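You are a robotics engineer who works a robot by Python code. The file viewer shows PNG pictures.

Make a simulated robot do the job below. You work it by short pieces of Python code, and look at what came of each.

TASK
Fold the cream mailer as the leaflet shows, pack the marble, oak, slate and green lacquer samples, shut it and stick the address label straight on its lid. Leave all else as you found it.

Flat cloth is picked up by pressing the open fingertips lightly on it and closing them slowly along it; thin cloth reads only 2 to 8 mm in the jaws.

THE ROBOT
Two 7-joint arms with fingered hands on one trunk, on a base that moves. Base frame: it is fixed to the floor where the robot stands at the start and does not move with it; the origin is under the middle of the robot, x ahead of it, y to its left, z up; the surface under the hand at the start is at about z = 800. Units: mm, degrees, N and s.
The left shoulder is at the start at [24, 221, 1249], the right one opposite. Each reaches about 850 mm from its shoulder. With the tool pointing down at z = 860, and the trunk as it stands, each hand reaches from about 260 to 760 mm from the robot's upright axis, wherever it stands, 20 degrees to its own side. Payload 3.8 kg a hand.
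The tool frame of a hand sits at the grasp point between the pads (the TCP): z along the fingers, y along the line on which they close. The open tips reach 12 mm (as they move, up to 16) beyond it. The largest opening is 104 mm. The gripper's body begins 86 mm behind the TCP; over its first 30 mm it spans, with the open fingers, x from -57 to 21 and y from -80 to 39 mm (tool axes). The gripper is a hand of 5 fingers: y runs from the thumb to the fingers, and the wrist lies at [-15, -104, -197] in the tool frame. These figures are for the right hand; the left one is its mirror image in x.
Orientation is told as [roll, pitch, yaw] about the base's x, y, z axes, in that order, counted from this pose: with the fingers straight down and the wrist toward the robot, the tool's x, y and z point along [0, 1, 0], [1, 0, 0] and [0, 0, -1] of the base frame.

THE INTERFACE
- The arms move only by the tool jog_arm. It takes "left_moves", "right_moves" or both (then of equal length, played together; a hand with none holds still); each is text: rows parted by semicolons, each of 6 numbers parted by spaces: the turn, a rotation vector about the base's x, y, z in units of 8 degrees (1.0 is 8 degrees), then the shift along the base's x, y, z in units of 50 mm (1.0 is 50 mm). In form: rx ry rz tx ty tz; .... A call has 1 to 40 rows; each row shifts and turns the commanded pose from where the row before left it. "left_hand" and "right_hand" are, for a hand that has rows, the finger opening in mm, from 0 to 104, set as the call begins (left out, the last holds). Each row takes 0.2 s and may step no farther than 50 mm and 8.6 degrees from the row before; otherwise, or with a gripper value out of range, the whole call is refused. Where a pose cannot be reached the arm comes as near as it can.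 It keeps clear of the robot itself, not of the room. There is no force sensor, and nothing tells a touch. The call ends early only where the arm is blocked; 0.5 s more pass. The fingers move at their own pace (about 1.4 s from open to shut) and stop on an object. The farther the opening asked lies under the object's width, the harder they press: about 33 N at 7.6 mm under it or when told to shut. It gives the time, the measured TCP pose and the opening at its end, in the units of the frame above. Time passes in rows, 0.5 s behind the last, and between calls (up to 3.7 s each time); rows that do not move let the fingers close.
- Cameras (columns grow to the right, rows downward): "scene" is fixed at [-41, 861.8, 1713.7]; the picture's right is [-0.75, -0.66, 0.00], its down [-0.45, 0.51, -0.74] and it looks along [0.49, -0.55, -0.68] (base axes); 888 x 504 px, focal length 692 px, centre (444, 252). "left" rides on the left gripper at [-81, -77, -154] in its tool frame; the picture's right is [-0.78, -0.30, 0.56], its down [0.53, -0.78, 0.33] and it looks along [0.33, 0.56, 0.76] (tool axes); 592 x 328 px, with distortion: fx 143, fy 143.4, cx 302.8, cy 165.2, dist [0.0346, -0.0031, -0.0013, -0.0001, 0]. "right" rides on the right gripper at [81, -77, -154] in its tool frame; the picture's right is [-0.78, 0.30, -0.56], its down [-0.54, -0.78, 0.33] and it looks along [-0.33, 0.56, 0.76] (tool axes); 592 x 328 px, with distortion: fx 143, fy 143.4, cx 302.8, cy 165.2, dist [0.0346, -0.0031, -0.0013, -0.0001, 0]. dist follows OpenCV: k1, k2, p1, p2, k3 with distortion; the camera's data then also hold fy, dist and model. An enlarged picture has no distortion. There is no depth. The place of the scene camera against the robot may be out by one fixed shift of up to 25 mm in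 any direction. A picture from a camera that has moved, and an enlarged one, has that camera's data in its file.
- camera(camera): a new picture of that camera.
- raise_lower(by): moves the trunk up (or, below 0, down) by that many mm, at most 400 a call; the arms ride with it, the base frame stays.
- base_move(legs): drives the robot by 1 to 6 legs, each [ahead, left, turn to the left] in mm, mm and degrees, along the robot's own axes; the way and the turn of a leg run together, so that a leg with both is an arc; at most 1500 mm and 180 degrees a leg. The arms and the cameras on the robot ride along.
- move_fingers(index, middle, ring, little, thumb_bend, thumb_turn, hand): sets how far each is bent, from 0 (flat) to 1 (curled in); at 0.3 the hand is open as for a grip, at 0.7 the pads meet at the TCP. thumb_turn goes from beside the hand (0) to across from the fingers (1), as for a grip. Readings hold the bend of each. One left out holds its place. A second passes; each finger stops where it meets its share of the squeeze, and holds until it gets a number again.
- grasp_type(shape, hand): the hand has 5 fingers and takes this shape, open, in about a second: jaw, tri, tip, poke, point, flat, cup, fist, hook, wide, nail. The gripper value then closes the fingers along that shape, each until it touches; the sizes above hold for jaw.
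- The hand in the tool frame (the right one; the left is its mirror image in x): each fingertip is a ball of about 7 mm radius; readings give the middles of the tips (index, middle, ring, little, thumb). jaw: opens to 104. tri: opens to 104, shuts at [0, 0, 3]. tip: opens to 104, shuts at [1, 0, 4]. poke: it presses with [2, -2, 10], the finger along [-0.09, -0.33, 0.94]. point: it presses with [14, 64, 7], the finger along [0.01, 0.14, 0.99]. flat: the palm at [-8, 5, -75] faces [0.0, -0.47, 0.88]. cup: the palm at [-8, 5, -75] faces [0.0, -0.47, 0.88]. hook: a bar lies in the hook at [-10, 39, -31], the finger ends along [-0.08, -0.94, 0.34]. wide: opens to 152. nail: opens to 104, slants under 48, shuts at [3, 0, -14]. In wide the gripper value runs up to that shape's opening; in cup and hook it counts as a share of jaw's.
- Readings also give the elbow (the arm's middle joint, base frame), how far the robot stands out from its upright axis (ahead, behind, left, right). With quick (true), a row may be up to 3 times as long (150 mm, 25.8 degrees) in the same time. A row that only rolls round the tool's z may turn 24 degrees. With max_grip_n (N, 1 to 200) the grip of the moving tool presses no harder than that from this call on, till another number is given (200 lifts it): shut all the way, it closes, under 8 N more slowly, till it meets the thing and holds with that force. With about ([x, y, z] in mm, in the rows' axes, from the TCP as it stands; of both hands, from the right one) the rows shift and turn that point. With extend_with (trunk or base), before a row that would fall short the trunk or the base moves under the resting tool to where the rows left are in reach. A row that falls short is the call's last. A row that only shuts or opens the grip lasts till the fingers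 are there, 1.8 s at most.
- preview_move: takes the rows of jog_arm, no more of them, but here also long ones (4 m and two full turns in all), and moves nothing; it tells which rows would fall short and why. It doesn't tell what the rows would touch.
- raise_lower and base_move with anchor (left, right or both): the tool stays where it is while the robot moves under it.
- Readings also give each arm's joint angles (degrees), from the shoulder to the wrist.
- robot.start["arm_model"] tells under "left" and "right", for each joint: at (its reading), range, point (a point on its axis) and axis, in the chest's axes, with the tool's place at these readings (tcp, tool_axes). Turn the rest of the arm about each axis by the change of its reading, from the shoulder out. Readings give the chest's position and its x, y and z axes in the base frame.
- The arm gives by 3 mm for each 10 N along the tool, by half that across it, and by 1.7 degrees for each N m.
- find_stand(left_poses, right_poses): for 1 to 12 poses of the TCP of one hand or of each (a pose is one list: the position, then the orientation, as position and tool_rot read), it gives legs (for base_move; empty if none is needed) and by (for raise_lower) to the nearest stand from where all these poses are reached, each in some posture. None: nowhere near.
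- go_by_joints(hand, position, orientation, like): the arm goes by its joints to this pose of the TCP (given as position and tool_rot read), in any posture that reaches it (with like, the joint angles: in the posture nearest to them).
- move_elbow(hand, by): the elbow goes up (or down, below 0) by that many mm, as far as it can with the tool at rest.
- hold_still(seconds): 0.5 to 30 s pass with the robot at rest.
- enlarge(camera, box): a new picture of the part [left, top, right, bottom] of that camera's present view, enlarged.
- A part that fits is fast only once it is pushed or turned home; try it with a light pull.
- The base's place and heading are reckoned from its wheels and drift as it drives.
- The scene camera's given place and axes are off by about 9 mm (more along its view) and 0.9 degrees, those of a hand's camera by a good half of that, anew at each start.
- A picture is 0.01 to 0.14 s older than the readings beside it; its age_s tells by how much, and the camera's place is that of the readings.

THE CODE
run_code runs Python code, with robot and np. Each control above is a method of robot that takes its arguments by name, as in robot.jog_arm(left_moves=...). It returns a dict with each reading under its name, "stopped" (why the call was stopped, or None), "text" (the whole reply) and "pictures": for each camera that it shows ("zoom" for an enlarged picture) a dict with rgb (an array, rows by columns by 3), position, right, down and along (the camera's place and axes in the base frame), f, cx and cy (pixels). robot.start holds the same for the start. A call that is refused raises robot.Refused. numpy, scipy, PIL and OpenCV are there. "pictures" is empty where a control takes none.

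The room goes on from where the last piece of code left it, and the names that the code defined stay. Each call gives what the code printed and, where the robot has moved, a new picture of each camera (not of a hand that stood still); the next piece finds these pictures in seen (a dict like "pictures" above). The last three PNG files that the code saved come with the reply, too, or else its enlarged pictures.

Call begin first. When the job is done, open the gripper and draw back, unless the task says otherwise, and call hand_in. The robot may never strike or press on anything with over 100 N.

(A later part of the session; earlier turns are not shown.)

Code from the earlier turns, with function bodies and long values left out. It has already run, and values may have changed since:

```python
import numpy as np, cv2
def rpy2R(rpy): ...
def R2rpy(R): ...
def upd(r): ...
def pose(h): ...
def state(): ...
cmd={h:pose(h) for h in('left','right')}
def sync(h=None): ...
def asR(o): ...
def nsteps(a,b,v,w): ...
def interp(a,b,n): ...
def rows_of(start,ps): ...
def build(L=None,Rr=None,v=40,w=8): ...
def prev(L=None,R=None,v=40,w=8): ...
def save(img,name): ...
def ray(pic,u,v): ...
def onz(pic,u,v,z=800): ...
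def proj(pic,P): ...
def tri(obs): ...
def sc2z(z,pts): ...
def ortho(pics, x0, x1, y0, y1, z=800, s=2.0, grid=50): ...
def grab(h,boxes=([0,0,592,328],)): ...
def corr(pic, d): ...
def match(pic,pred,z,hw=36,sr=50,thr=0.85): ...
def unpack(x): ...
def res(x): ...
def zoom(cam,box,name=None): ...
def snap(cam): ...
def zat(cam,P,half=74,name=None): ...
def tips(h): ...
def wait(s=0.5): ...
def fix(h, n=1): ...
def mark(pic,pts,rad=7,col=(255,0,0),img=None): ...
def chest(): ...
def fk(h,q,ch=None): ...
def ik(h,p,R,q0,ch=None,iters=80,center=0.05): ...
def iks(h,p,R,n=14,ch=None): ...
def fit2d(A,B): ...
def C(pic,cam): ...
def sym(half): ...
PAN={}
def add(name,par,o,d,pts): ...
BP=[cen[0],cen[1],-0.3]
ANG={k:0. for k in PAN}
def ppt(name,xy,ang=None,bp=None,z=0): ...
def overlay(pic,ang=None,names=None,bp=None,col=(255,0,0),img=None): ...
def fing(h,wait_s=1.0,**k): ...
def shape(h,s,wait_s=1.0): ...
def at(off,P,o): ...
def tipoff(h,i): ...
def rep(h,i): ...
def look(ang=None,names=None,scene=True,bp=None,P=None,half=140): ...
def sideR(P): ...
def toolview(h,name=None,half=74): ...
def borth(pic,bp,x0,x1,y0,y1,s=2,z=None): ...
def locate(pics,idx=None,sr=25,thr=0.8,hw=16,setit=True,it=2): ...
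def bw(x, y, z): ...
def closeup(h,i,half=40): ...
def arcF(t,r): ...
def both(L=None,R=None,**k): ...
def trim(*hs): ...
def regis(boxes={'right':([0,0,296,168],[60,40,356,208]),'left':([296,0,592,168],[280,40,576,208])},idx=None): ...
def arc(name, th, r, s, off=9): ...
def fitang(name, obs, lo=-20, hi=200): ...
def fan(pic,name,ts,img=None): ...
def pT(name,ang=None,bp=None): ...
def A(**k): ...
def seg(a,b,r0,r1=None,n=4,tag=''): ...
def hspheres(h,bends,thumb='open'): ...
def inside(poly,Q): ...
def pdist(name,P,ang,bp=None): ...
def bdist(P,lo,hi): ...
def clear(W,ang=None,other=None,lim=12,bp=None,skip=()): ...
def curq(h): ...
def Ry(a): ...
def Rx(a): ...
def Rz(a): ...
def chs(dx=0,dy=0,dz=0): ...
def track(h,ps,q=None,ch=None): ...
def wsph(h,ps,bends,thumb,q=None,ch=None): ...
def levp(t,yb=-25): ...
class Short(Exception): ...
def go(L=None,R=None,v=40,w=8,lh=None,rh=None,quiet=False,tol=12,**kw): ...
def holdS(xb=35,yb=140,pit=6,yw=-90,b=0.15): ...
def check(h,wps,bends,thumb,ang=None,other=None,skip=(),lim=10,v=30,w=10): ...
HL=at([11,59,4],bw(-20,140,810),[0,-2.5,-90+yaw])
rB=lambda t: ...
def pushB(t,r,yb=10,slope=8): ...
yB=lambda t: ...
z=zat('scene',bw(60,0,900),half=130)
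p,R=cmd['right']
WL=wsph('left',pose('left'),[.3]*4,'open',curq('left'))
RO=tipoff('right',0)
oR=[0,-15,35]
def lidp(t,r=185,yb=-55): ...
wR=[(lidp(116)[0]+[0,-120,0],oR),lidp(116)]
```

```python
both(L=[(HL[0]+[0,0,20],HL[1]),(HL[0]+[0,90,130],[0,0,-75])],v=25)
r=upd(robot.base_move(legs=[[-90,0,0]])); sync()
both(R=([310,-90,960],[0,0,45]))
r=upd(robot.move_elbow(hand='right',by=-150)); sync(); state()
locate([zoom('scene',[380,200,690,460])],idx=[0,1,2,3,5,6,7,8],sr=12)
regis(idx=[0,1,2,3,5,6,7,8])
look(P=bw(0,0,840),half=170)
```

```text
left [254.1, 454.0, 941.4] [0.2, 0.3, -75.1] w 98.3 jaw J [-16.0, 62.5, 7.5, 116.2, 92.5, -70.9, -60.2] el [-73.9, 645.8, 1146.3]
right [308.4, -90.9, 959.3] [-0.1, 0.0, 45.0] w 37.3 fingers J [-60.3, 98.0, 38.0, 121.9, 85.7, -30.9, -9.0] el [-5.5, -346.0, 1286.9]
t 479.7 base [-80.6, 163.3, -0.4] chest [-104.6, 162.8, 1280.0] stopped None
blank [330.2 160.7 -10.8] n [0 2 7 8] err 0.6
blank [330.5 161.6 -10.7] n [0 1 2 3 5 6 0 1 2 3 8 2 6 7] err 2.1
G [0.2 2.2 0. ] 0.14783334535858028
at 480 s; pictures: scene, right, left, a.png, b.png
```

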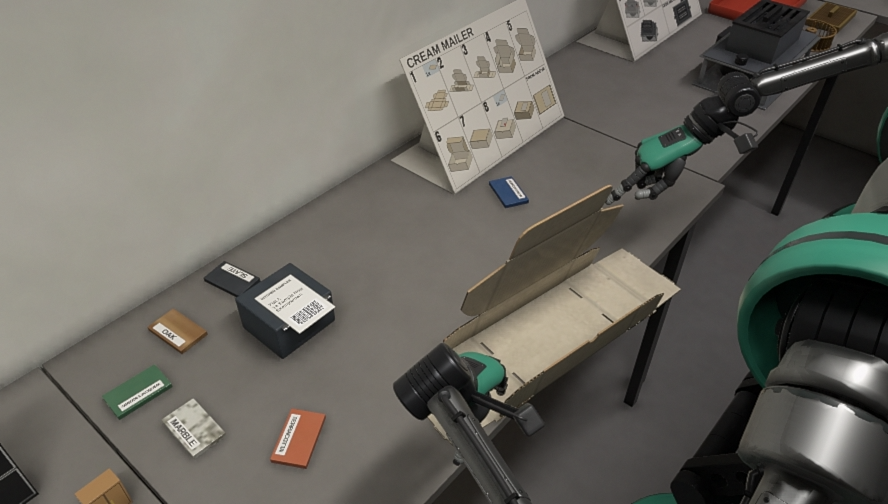

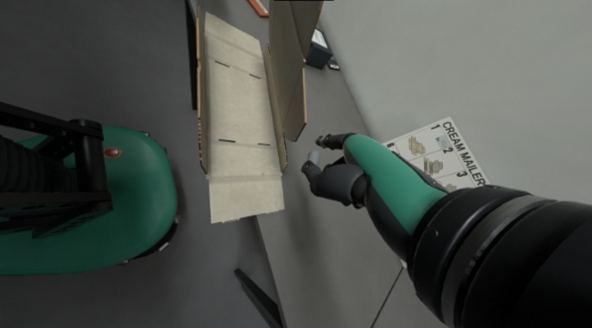

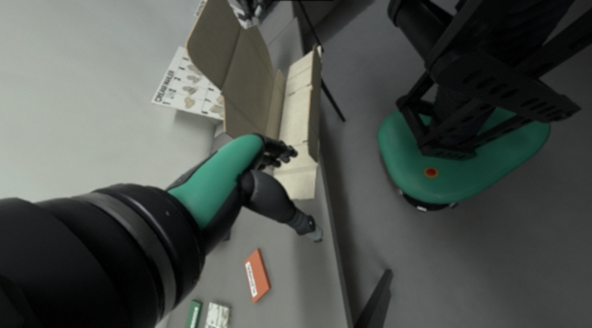

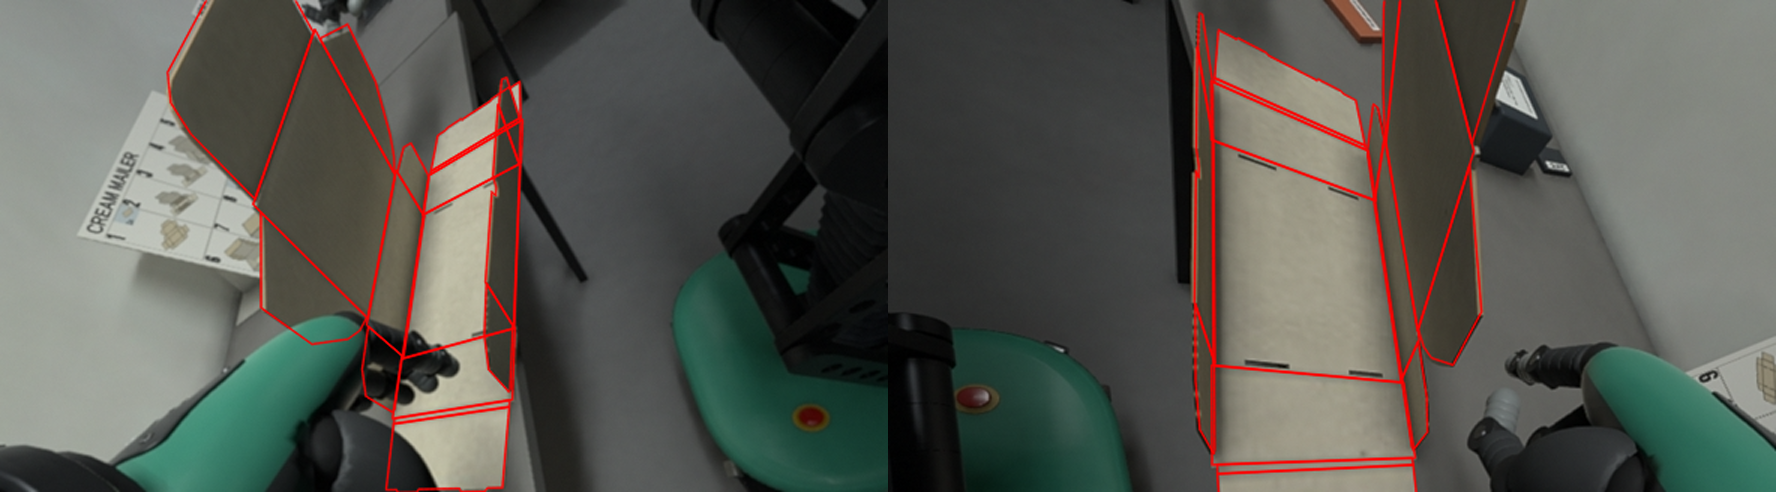

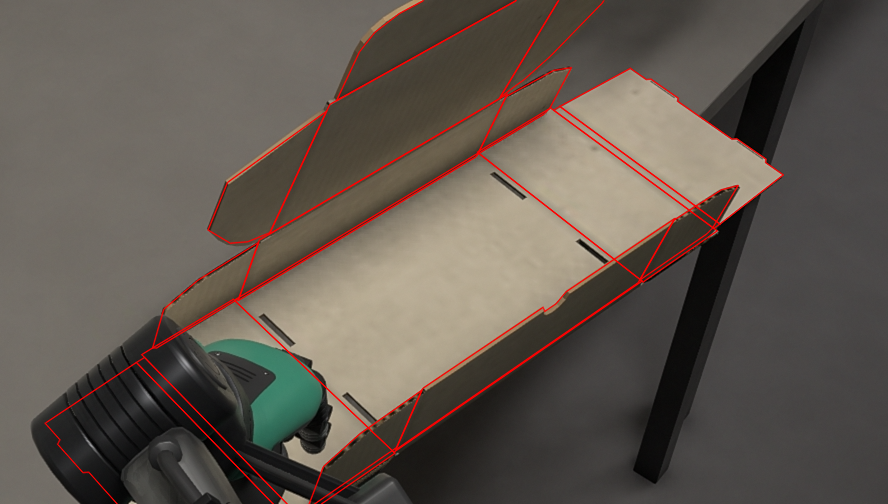

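```python
both(R=([290,-200,1000],[0,0,30]))
for q,m,el in iks('right',[290,-200,1000],[0,0,30]): print(q,round(m),el)
r=upd(robot.go_by_joints(hand='right',position=[290,-200,1000],orientation=[0,0,30],like=[-5,50,0,125,50,-75,0])); print(r['stopped']); sync(); state()
yaw=BP[2]
HL=at([11,59,4],bw(-10,140,810),[0,-2.5,-90+yaw])
wR=[(lidp(116)[0]+[-10,-160,0],oR),lidp(116)]
check('right',wR,[.15,1,1,1],'point')
prev(R=wR+[lidp(72)])
```

```text
[-23.5  53.7  29.  122.5  73.1 -70.7 -19.1] 21 [-111.5 -302.2 1121.6]
[ -7.  127.1 -28.8 122.5 -10.7   9.7 109.9] 20 [ -15.6 -300.4 1437.3]
[-10.7 131.4 -28.1 122.5  18.2  10.   83.7] 16 [  -1.3 -287.  1451.4]
[ -15.5  137.8  -27.8  122.5 -131.3  -13.7 -122.9] 9 [  20.2 -265.4 1468.5]
[111.1 -21.2 121.3 122.5 116.   84.9  45.3] 2 [ 205.6   22.5 1357.2]
None
left [254.2, 453.9, 941.6] [0.1, 0.2, -75.1] w 98.3 jaw J [-16.0, 62.5, 7.4, 116.2, 92.5, -70.9, -60.3] el [-75.7, 644.5, 1149.7]
right [290.9, -199.7, 1000.3] [-0.1, 0.0, 30.0] w 37.3 fingers J [-8.9, 34.4, 28.0, 122.2, 60.7, -88.6, -27.1] el [-85.3, -234.0, 1049.3]
t 482.5 base [-80.5, 163.4, -0.4] chest [-104.4, 163.3, 1281.8] stopped None
every row is in reach
right fingertips at the last pose, as now bent (base frame): [[443.0, 84.0, 980.0], [375.0, 14.0, 1006.0], [380.0, -1.0, 1009.0], [386.0, -11.0, 1014.0], [396.0, 62.0, 986.0]]
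at 482 s; pictures: scene, right
```

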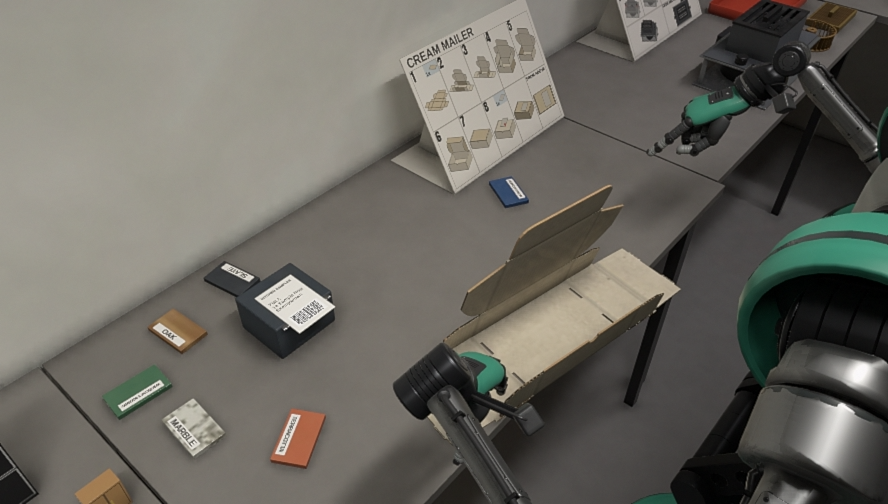

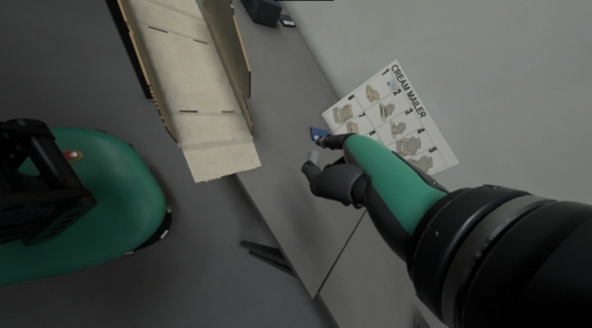

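```python
def samples(n,step=6):
    poly=np.array(PAN[n][3],float);par,o,d,_=PAN[n];out=[];tn=[]
    for a,b in zip(poly,np.roll(poly,-1,0)):
        m=(a+b)/2
        if o is not None and abs((a-o)@d)<0.1 and abs((b-o)@d)<0.1: continue
        if any(PAN[c][0]==n and abs((a-PAN[c][1])@PAN[c][2])<0.6 and abs((b-PAN[c][1])@PAN[c][2])<0.6 for c in PAN): continue
        L=np.linalg.norm(b-a)
        if L<5: continue
        k=max(1,int(L/step))
        for t in (np.arange(k)+.5)/k: out.append(a+(b-a)*t);tn.append((b-a)/L)
    return np.array(out).reshape(-1,2),np.array(tn).reshape(-1,2)
SMP={n:samples(n) for n in PAN}
def prep(pic):
    if 'gx' not in pic:
        g=cv2.GaussianBlur(np.log(cv2.cvtColor(pic['rgb'],cv2.COLOR_RGB2GRAY).astype('f4')+15),(0,0),1.0)
        pic['gx']=cv2.Sobel(g,cv2.CV_32F,1,0)/8;pic['gy']=cv2.Sobel(g,cv2.CV_32F,0,1)/8
def visible(pic,P,own,Ms):
    o=np.array(pic['position']);ok=np.ones(len(P),bool)
    for k,M in Ms.items():
        if k==own: continue
        a=(o-M[:3,3])@M[:3,:3];b=(P-M[:3,3])@M[:3,:3];t=(a[2]+1)/(a[2]-b[:,2]+1e-9)
        Q=a[:2]+(b[:,:2]-a[:2])*t[:,None]
        ok&=~((t>0)&(t<0.985)&inside(np.array(PAN[k][3],float),Q))
    return ok
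def escore(pics,names,ang,bp=None,vis=None):
    Ms={k:pT(k,ang,bp) for k in (PAN if vis is None else names)};tot=0;V={}
    for i,pic in enumerate(pics):
        prep(pic);h,w=pic['gx'].shape
        for n in names:
            xy,tn=SMP[n]
            if not len(xy): continue
            M=Ms[n];T3=np.c_[tn,np.zeros(len(tn))]@M[:3,:3].T;sc=0
            for zz in (0,-2):
                P=np.c_[xy,np.full(len(xy),zz)]@M[:3,:3].T+M[:3,3]
                if zz==0: V[i,n]=visible(pic,P,n,Ms) if vis is None else vis[i,n]
                uv=proj(pic,P);d=proj(pic,P+T3)-uv;d/=np.linalg.norm(d,axis=1)[:,None]+1e-9
                ok=V[i,n]&((P-pic['position'])@pic['along']>10)&(uv[:,0]>1)&(uv[:,0]<w-2)&(uv[:,1]>1)&(uv[:,1]<h-2)
                u=uv.astype('f4');gx=cv2.remap(pic['gx'],u[:,0:1],u[:,1:2],1)[:,0];gy=cv2.remap(pic['gy'],u[:,0:1],u[:,1:2],1)[:,0]
                sc+=np.sum(ok*np.sqrt(np.clip(np.abs(-gx*d[:,1]+gy*d[:,0])-np.abs(gx*d[:,0]+gy*d[:,1]),0,0.12)))
            tot+=sc
    return tot,V
def fit1(pics,name,rng=10,names=None,step=0.5,setit=True,comp=None):
    names=names or [name];_,V=escore(pics,names,ANG);ts=ANG[name]+np.arange(-rng,rng+.01,step);s=[]
    for t in ts:
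        a=A(**{name:t})
        if comp: a[comp]-=t-ANG[name]
        s.append(escore(pics,names,a,vis=V if rng<=12 else None)[0])
    s=np.convolve(np.r_[s[0],s,s[-1]],[.25,.5,.25],'valid');t=ts[np.argmax(s)]
    if setit: ANG[name]=float(t)
    return round(float(t),1),round(float(max(s)/(np.median(s)+1e-6)),1)
def views(P=None,half=150):
    P=bw(10,0,860) if P is None else P
    return [zat('left',P,half=half),zat('right',P,half=half),zat('scene',P,half=170)]
def show(vs,names=None):
    save(np.hstack([cv2.resize(overlay(x,None,names),None,fx=1.5,fy=1.5,interpolation=cv2.INTER_CUBIC) for x in vs[:2]]),'a.png'); save(overlay(vs[2],None,names),'b.png')
def fitwalls(vs):
    print('F',fit1(vs,'F',12,['F']),'B',fit1(vs,'B',12,['EBL','EBR']),'lid',fit1(vs,'lid',10,['DL','DR','T']))
def press(h,ps,dz=-4):
    k='L' if h=='left' else 'R'
    both(**{k:(ps[0]+[0,0,12],ps[1])},v=25); trim(h); both(**{k:(ps[0]+[0,0,dz],ps[1])},v=5); print(h,'press',pose(h)[0]-cmd[h][0],tips(h)[:,2])
both(L=(HL[0]+[0,30,110],HL[1]),lh=104); press('left',HL)
both(R=wR,v=30); both(R=[lidp(t) for t in (108,100,92,84,76)],v=8); wait(1)
ANG['B']=79;ANG['lid']=-2; vs=views(); fitwalls(vs)
both(R=[lidp(t) for t in (84,92,100,108)],v=10); wait(1)
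ANG['B']=89;ANG['lid']=2; vs=views(); fitwalls(vs); show(vs)
```

```text
left press [-1.4 -2.8  5. ] [811.4 810.5 814.  834.1 809.5]
F (79.5, 5.0) B (77.0, 2.0) lid (-1.5, 1.5)
F (79.5, 5.4) B (86.5, 1.7) lid (-2.0, 1.7)
at 503 s; pictures: scene, right, left, a.png, b.png
```

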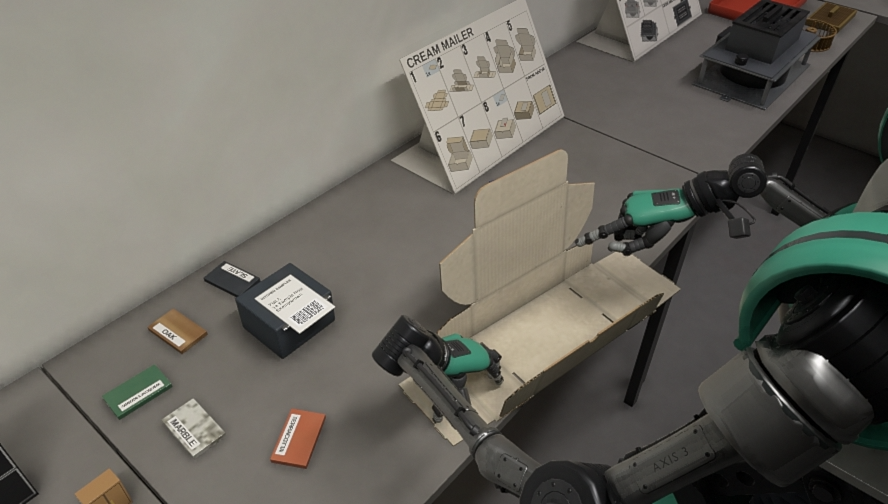

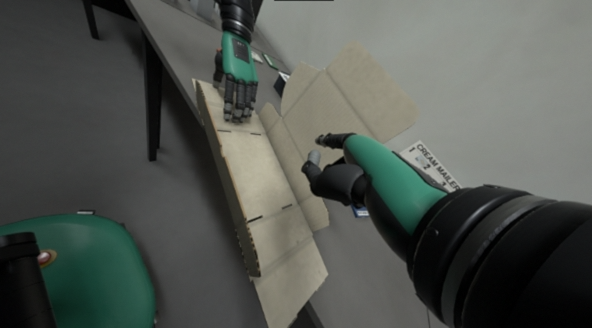

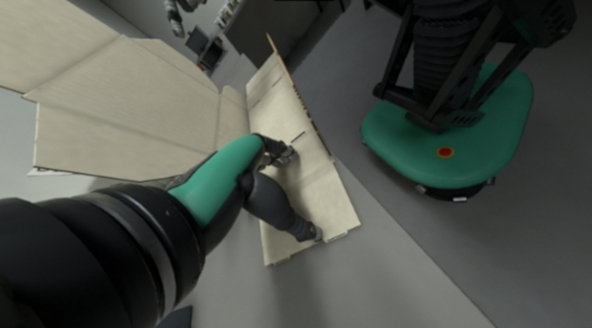

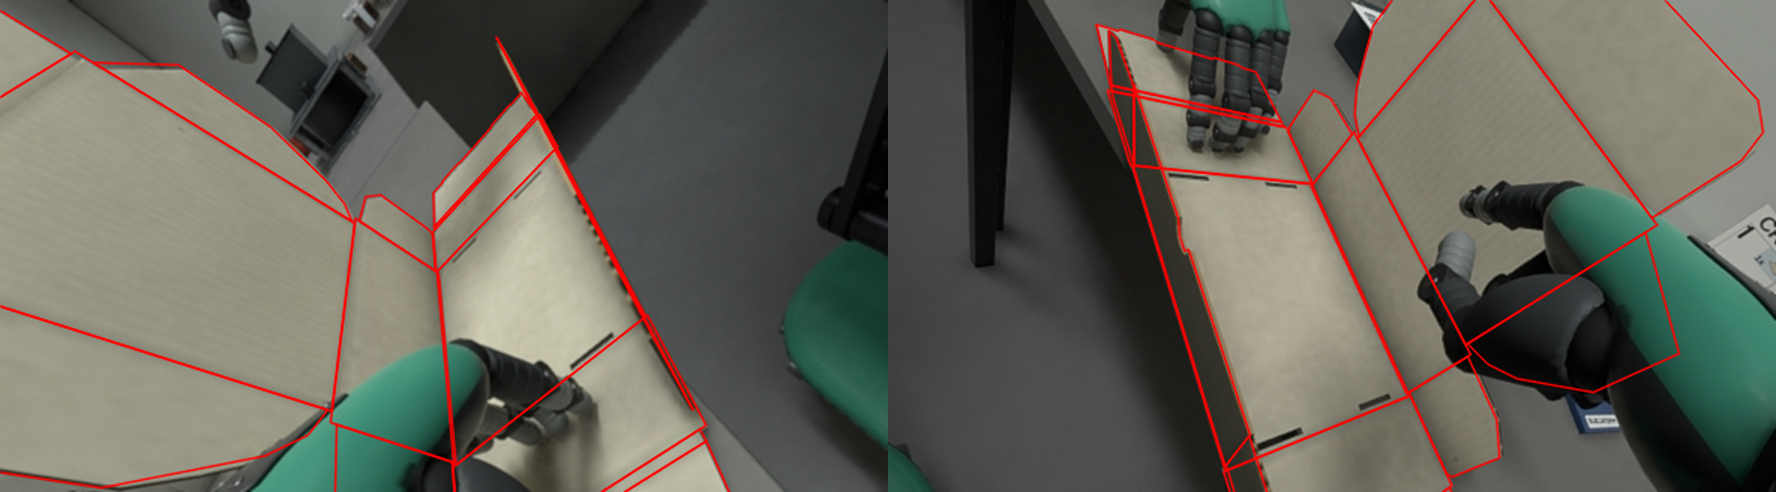

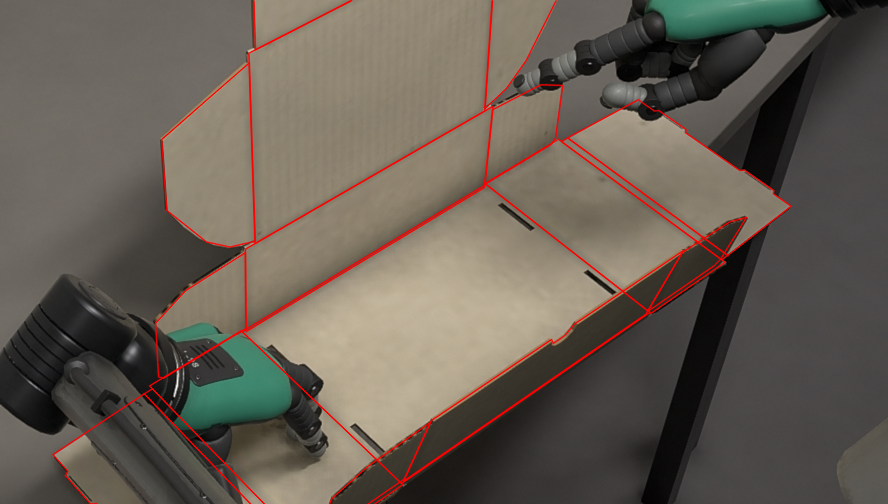

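```python
oF=[0,-22,15]
def Fp(t,r=60,yb=0): return at(RO,arc('F',t,r,yb-25,9),oF)
p=cmd['right'][0]
wR=[([200,100,930],oF),(Fp(62)[0]+[-5,0,45],oF),(Fp(62)[0]+[-5,0,3],oF)]
WL=wsph('left',pose('left'),[.3]*4,'open',curq('left'))
check('right',wR,[.15,1,1,1],'point',other=WL)
for t in (80,100,120): print(t,clear(wsph('right',Fp(t),[.15,1,1,1],'point'),A(F=t),WL,skip=('idxT',)),'|',clear(WL,A(F=t),skip=('idxT','midT','rngT','thbT','mid','thb')))
prev(R=wR+[Fp(120)])
```

```text
0 / 9 [250.4  70.6 941.4]  IK e=0 m=3 [-27.9  15.7 -13.2 141.1  13.8 -54.5  -8.3]
   1 / 9 [225.2  85.3 935.7]  IK e=0 m=1 [-35.4  16.8 -20.5 143.2  -5.  -46.6   5.8]
   2 / 9 [200. 100. 930.]  IK e=0 m=1 [-41.   17.9 -28.8 143.  -28.7 -41.9  24.8]
80 F:idx 6 | SL:idx 8, table:idx 10
100 F:idx 7 | SL:idx 8, table:idx 10
120 F:idx 8 | SL:idx 8, EFL:idx 4, table:idx 10
right hand would fall short: row 3 (row 3: the arm would meet the robot's body; short by 17.0 mm and 0.0 degrees; another posture of the arm reaches the last pose; with extend_with the robot looks for a place from which the rows are in reach)
right fingertips at the last pose, as now bent (base frame): [[274.0, 147.0, 858.0], [183.0, 103.0, 871.0], [183.0, 88.0, 874.0], [184.0, 77.0, 879.0], [221.0, 142.0, 857.0]]
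at 505 s; pictures: scene
```

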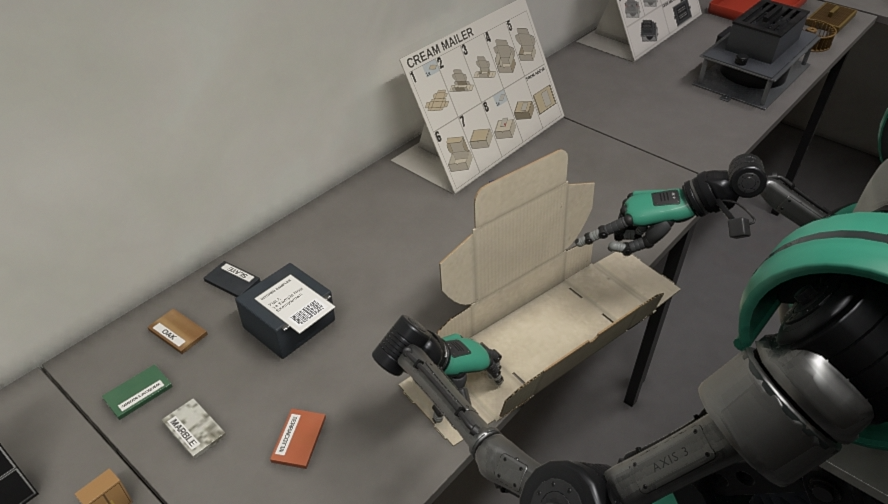

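```python
shape('right','nail',1.0); both(R=[(None,None)]*8,rh=46); fing('right',index=1.0,wait_s=1.5)
RO=tipoff('right',4);oF=[0,-12,yaw+8]
def Fp(t,r=62,yb=-25): return at(RO,arc('F',t,r,yb,10.5),oF)
wR=[(Fp(72)[0]+[0,0,50],oF),(Fp(72)[0]+[0,0,2],oF)]
check('right',wR,[1,.93,.95,.96],'nail',other=WL)
for t in (80,100,120): print(t,clear(wsph('right',Fp(t),[1,.93,.95,.96],'nail'),A(F=t),WL,skip=('thbT',)))
both(R=wR,v=25); trim('right')
both(R=[Fp(t) for t in (80,88,96,104,111,117)],v=7); wait(1); rep('right',4)
ANG['F']=116; vs=views(); print(fit1(vs,'F',10,['F','EFR']))
both(R=[Fp(t) for t in (108,100,92,84)],v=8); both(R=(Fp(82)[0]+[0,0,50],oF),v=15); wait(1)
ANG['F']=88; vs=views(); fitwalls(vs); show(vs)
```

```text
right [0.99, 0.93, 0.95, 0.96, 0.4, 1.0] [[5.9, -7.7, -56.4], [-8.9, -2.9, -46.9], [-24.3, -6.7, -55.1], [-36.2, -8.4, -62.6], [0.3, -30.6, -15.2]]
   4 / 6 [256.5 154.5 875.3] F:thbT 8
80 F:thb 9
100 F:thb 10
120 F:thb 9
right tip [272.5 146.9 860.6] tcp err [ 2.1 -0.5 -0.6] rot [-0.1, -12.2, -2.5] off [0.3, -30.6, -15.2] [1.0, 0.93, 0.95, 0.96, 0.39, 1.0]
(125.0, 1.4)
F (96.0, 2.1) B (74.5, 1.3) lid (8.0, 2.1)
at 530 s; pictures: scene, right, a.png, b.png
```

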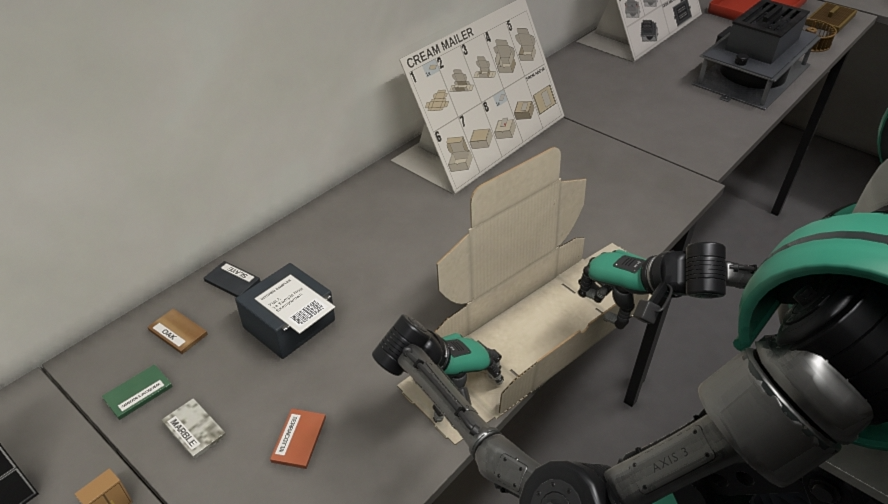

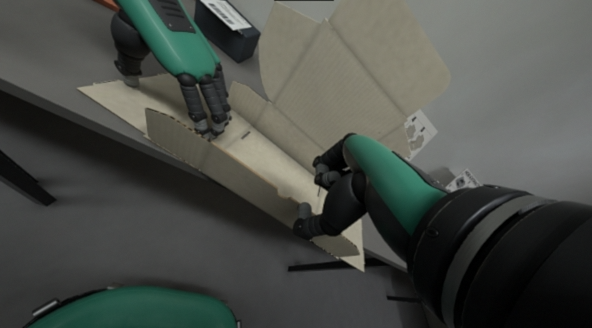

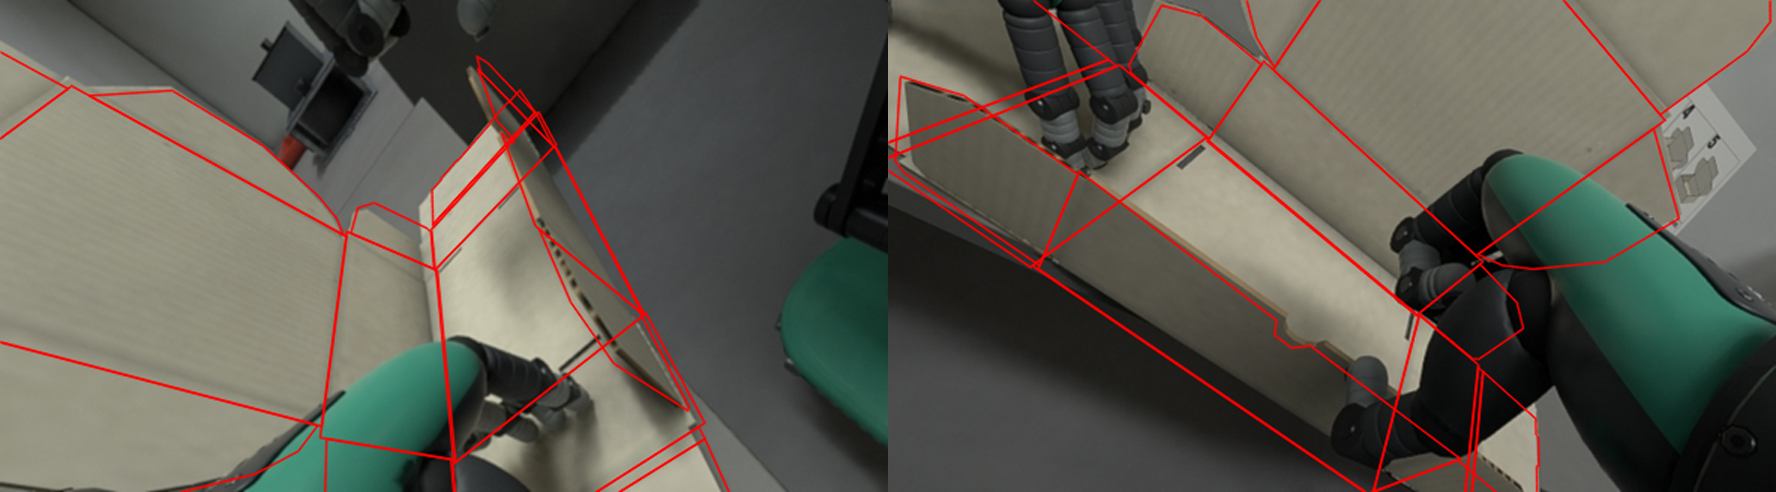

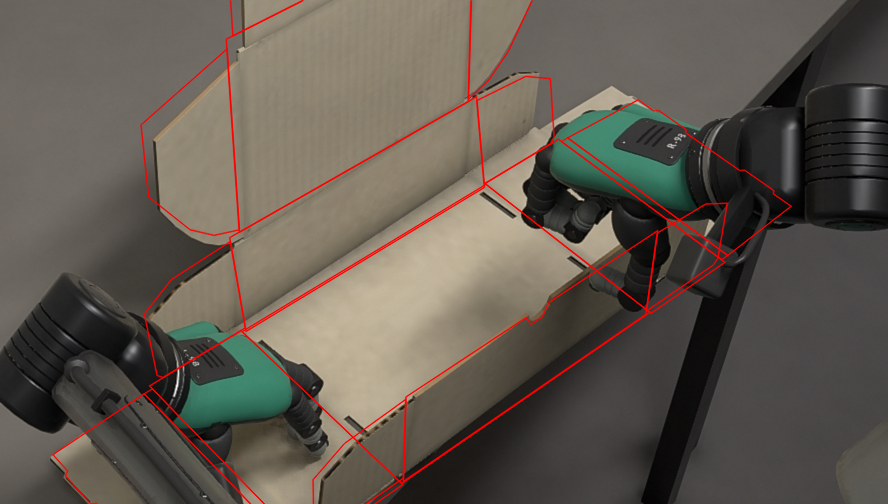

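```python
ANG.update(B=86.5,lid=-2,F=86)
def fitpose(vs,names,rngs=(4,4,1.5),it=2):
    for _ in range(it):
        _,V=escore(vs,names,ANG)
        for k in range(3):
            ds=np.linspace(-rngs[k],rngs[k],17);s=[]
            for d in ds:
                b=list(BP);b[k]+=d;s.append(escore(vs,names,ANG,b,V)[0])
            s=np.convolve(np.r_[s[0],s,s[-1]],[.25,.5,.25],'valid');BP[k]+=float(ds[np.argmax(s)])
        rngs=[r/2 for r in rngs]
    print('pose',np.array(BP))
both(R=([300,-60,960],[0,0,45]))
vs=views();locate(vs+[zoom('scene',[380,200,690,460])],idx=[0,1,2,3,5,6,7,8],sr=25)
fitwalls(vs); show(vs)
```

```text
blank [341.6 159.3  -8.2] n [0 1 2 2 7 8 2 6 7 8] err 0.9
F (89.0, 2.5) B (87.5, 1.9) lid (-2.5, 1.9)
at 536 s; pictures: scene, right, a.png, b.png
```

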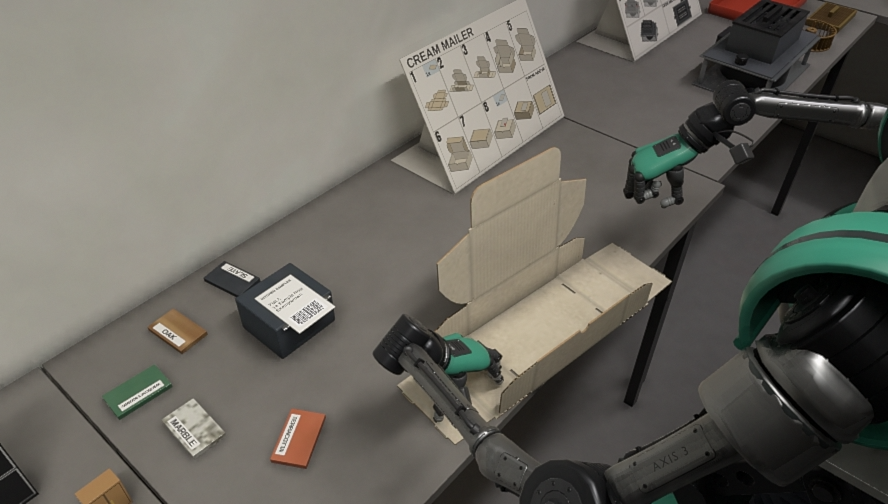

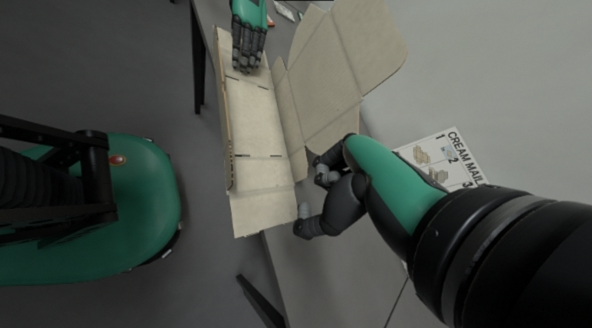

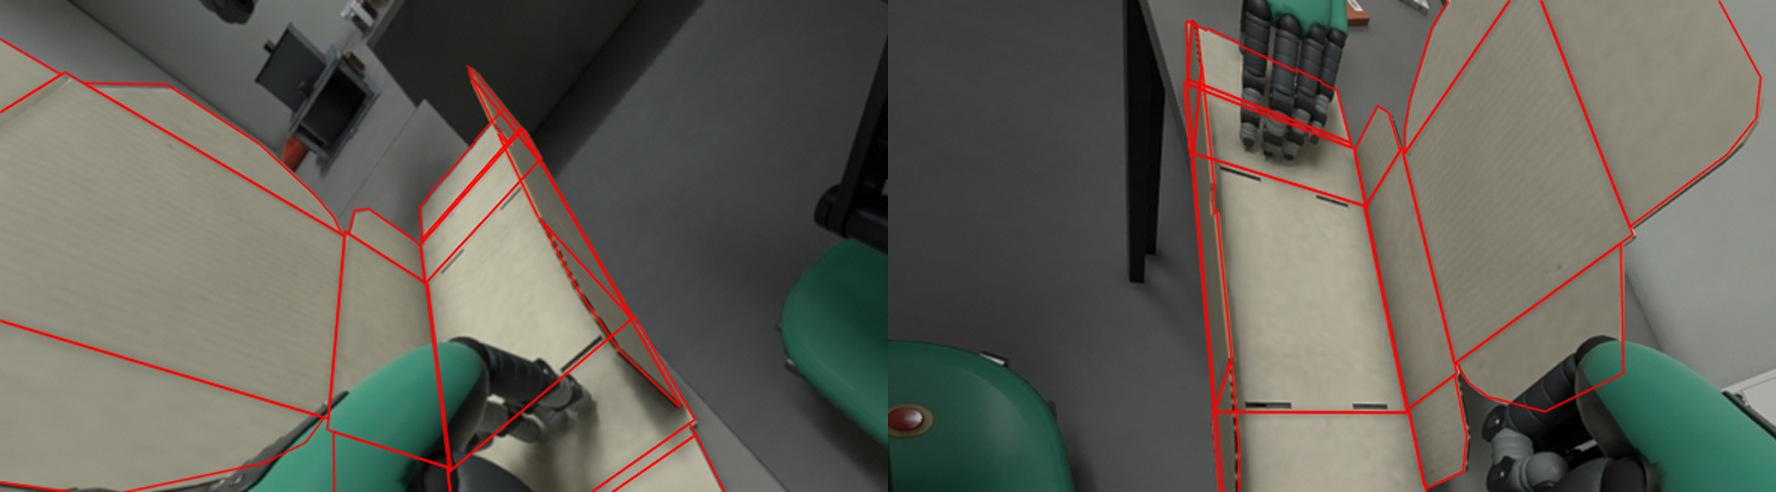

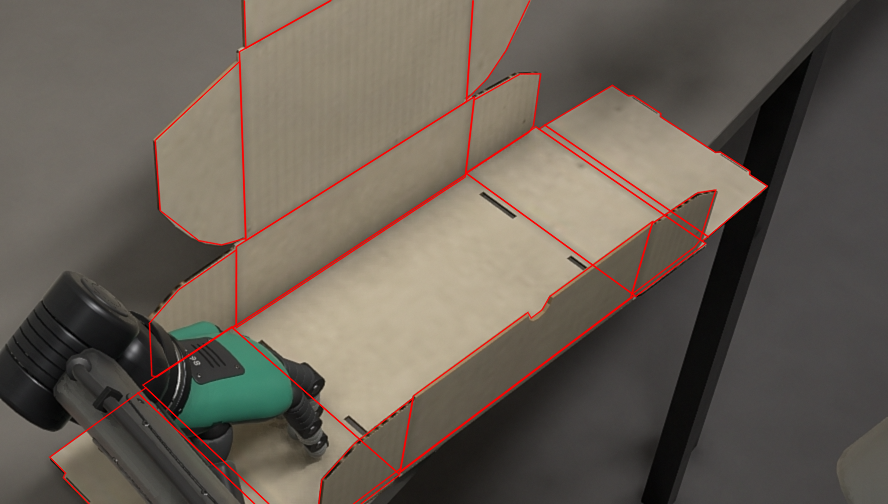

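```python
yaw=BP[2]
def holdbase(h,xb=-12,yb=40):
    s=1 if h=='left' else -1
    return (bw(s*0+xb,s*yb,813.5),rpy2R([0,-2,-90*s+BP[2]]))
HL=holdbase('left')
p,R=cmd['left']
wL=[(p+[0,0,100],R),(HL[0]+[0,0,95],HL[1]),(HL[0]+[0,0,12],HL[1])]
check('left',wL,[.3]*4,'open',skip=('idxT','midT','rngT','thbT'))
shape('right','point',1.5); fing('right',index=0.12,wait_s=0.5); RO=tipoff('right',0)
def earp(h,name,t,r=56,hz=36,off=9.5,pit=5):
    s=1 if h=='left' else -1; sg=1 if name[1]=='B' else -1
    return at(tipoff(h,0),arc(name,t,r,sg*hz,off),[0,pit,-90*s+BP[2]])
WL=wsph('left',HL,[.3]*4,'open',track('left',[HL])[0][0])
PB_=[.12,1,1,1]
for nm in ('EBR','EFR'):
    ps=[earp('right',nm,t) for t in (-12,0,30,60,90,120)]
    for t,p_,(q,e,m) in zip((-12,0,30,60,90,120),ps,track('right',ps)): print(nm,t,round(e),round(m),clear(wsph('right',p_,PB_,'point',q),A(**{nm:max(t,0)}),WL,skip=('idxT',)))
```

```text
right [0.12, 1.0, 1.0, 1.0, 0.98, 0.87] [[9.0, 83.5, -10.6], [-10.0, -6.7, -57.5], [-24.7, -9.8, -62.1], [-37.1, -9.5, -66.9], [17.7, 30.8, -27.1]]
EBR -12 0 42 
EBR 0 0 43 EBR:idx 2
EBR 30 0 46 EBR:idx 6
EBR 60 0 48 EBR:idx 8
EBR 90 0 50 EBR:idx 7, DR:palm 5
EBR 120 0 51 EBR:idx 5, DR:palm -7
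EFR -12 0 31 EFR:idx 9
EFR 0 0 33 EFR:idx -3
EFR 30 0 38 EFR:idx 1
EFR 60 0 43 EFR:idx 5
EFR 90 0 45 EFR:idx 7
EFR 120 0 44 EFR:idx 8
at 543 s; pictures: scene, right
```

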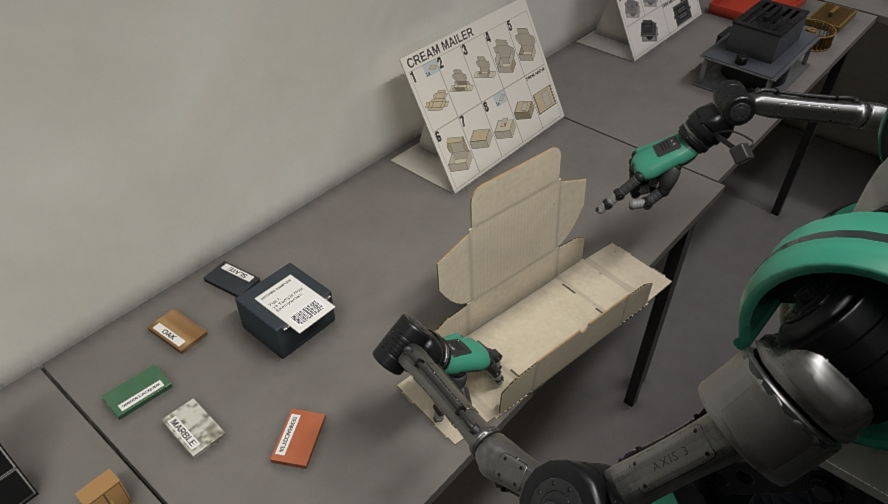

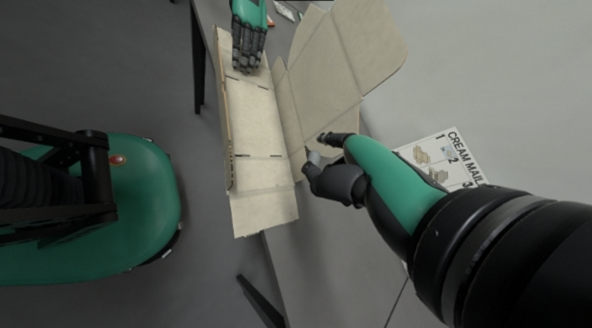

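```python
def earp(h,name,t,r=57,hz=36,off=9.5,pit=3):
    s=1 if h=='left' else -1; sg=1 if name[1]=='B' else -1
    dy=np.interp(t,[20,100],[0,22]) if sg>0 else np.interp(t,[0,60],[12,0])
    return at(tipoff(h,0),arc(name,t,r,sg*hz,off),[0,pit,-(90-dy)*s+BP[2]])
both(L=wL[:2],v=25); press('left',HL)
WL=wsph('left',pose('left'),[.3]*4,'open',curq('left'))
nm='EBR'
for t in (0,30,60,90,120): print(t,clear(wsph('right',earp('right',nm,t),PB_,'point'),A(**{nm:t}),WL,skip=('idxT',)))
s0=earp('right',nm,-14)
wR=[(s0[0]+[-30,-90,100],s0[1]),(s0[0]+[0,-50,15],s0[1]),s0]
check('right',wR,PB_,'point',other=WL)
both(R=wR,v=30); trim('right')
both(R=[earp('right',nm,t) for t in range(0,117,8)]+[earp('right',nm,116)],v=9); rep('right',0)
ANG[nm]=112; vs=views(); locate(vs,idx=[0,1,2,3,5,6,7,8],sr=10); print(fit1(vs,nm,15)); show(vs)
```

```text
left press [-1.2 -1.4  2.7] [810.8 810.8 813.  832.9 810.4]
0 EBR:idx 2
30 EBR:idx 6
60 EBR:idx 7
90 EBR:idx 8
120 EBR:idx 7
right tip [350.7  65.8 847. ] tcp err [ 1.1 -1.4  4.2] rot [0.0, 2.9, 59.4] off [12.1, 85.2, -13.2] [0.09, 1.0, 1.0, 1.0, 0.98, 0.88]
too few []
(98.0, 1.2)
at 563 s; pictures: scene, right, left, a.png, b.png
```

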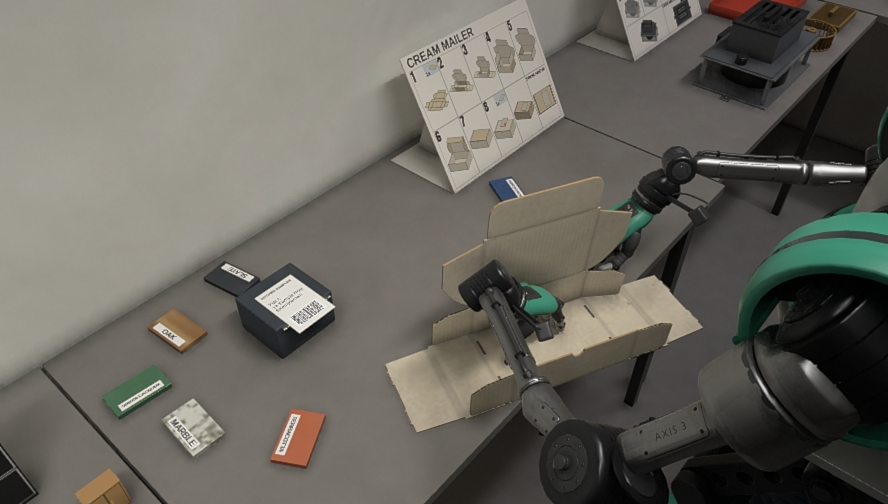

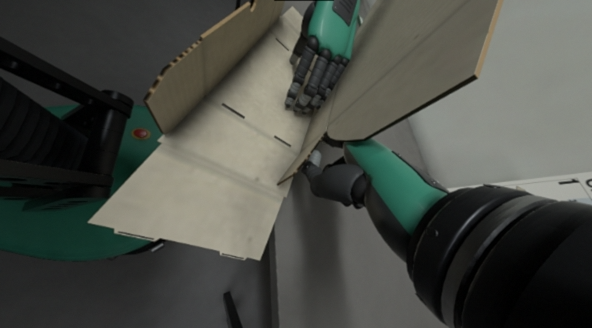

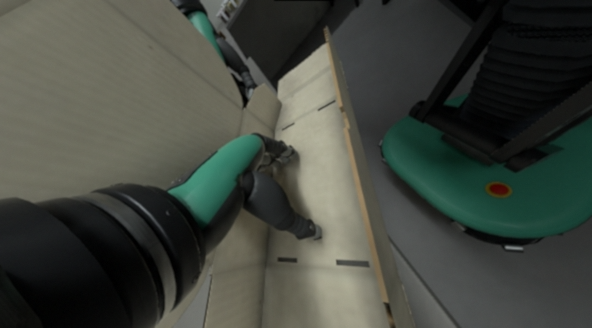

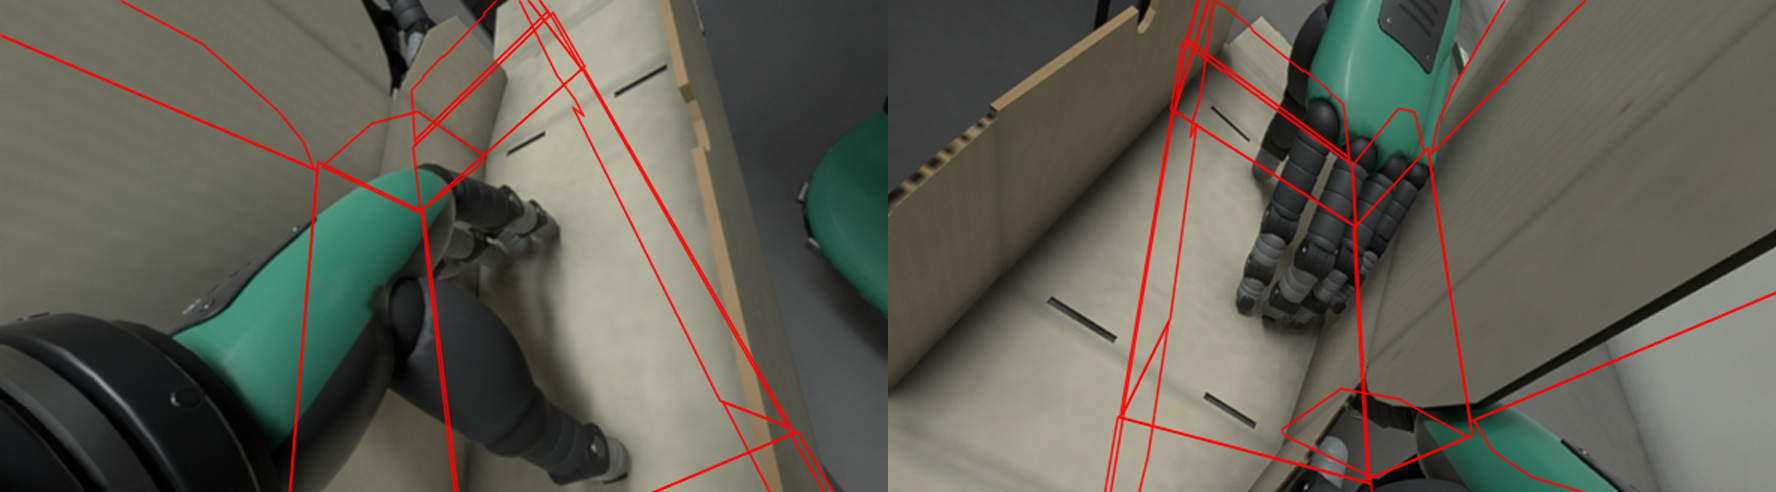

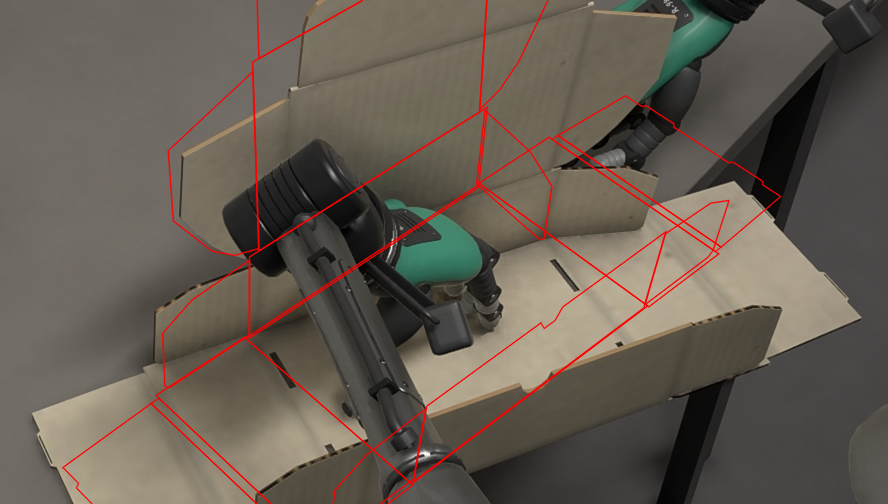

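```python
p,R=cmd['right']
both(R=[(p+[25,-25,0],R),(p+[45,-130,20],R),(p+[10,-200,110],R)],v=15)
ANG['EBR']=5
BP[:]=[325,150,-29]
vs=views();z=zoom('scene',[370,200,720,460])
locate(vs+[z],idx=[0,1,2,3,5,6,7,8],sr=30,it=3)
fitwalls(vs); print(fit1(vs,'EBR',15)); show(vs)
```

```text
blank [315.8 184.6 -25.2] n [7 2 3 7 8 0 2 7 8 0 2 5 6 7 8] err 1.4
F (88.5, 5.5) B (87.0, 1.6) lid (-0.5, 2.0)
(5.0, 1.7)
at 570 s; pictures: scene, right, a.png, b.png
```

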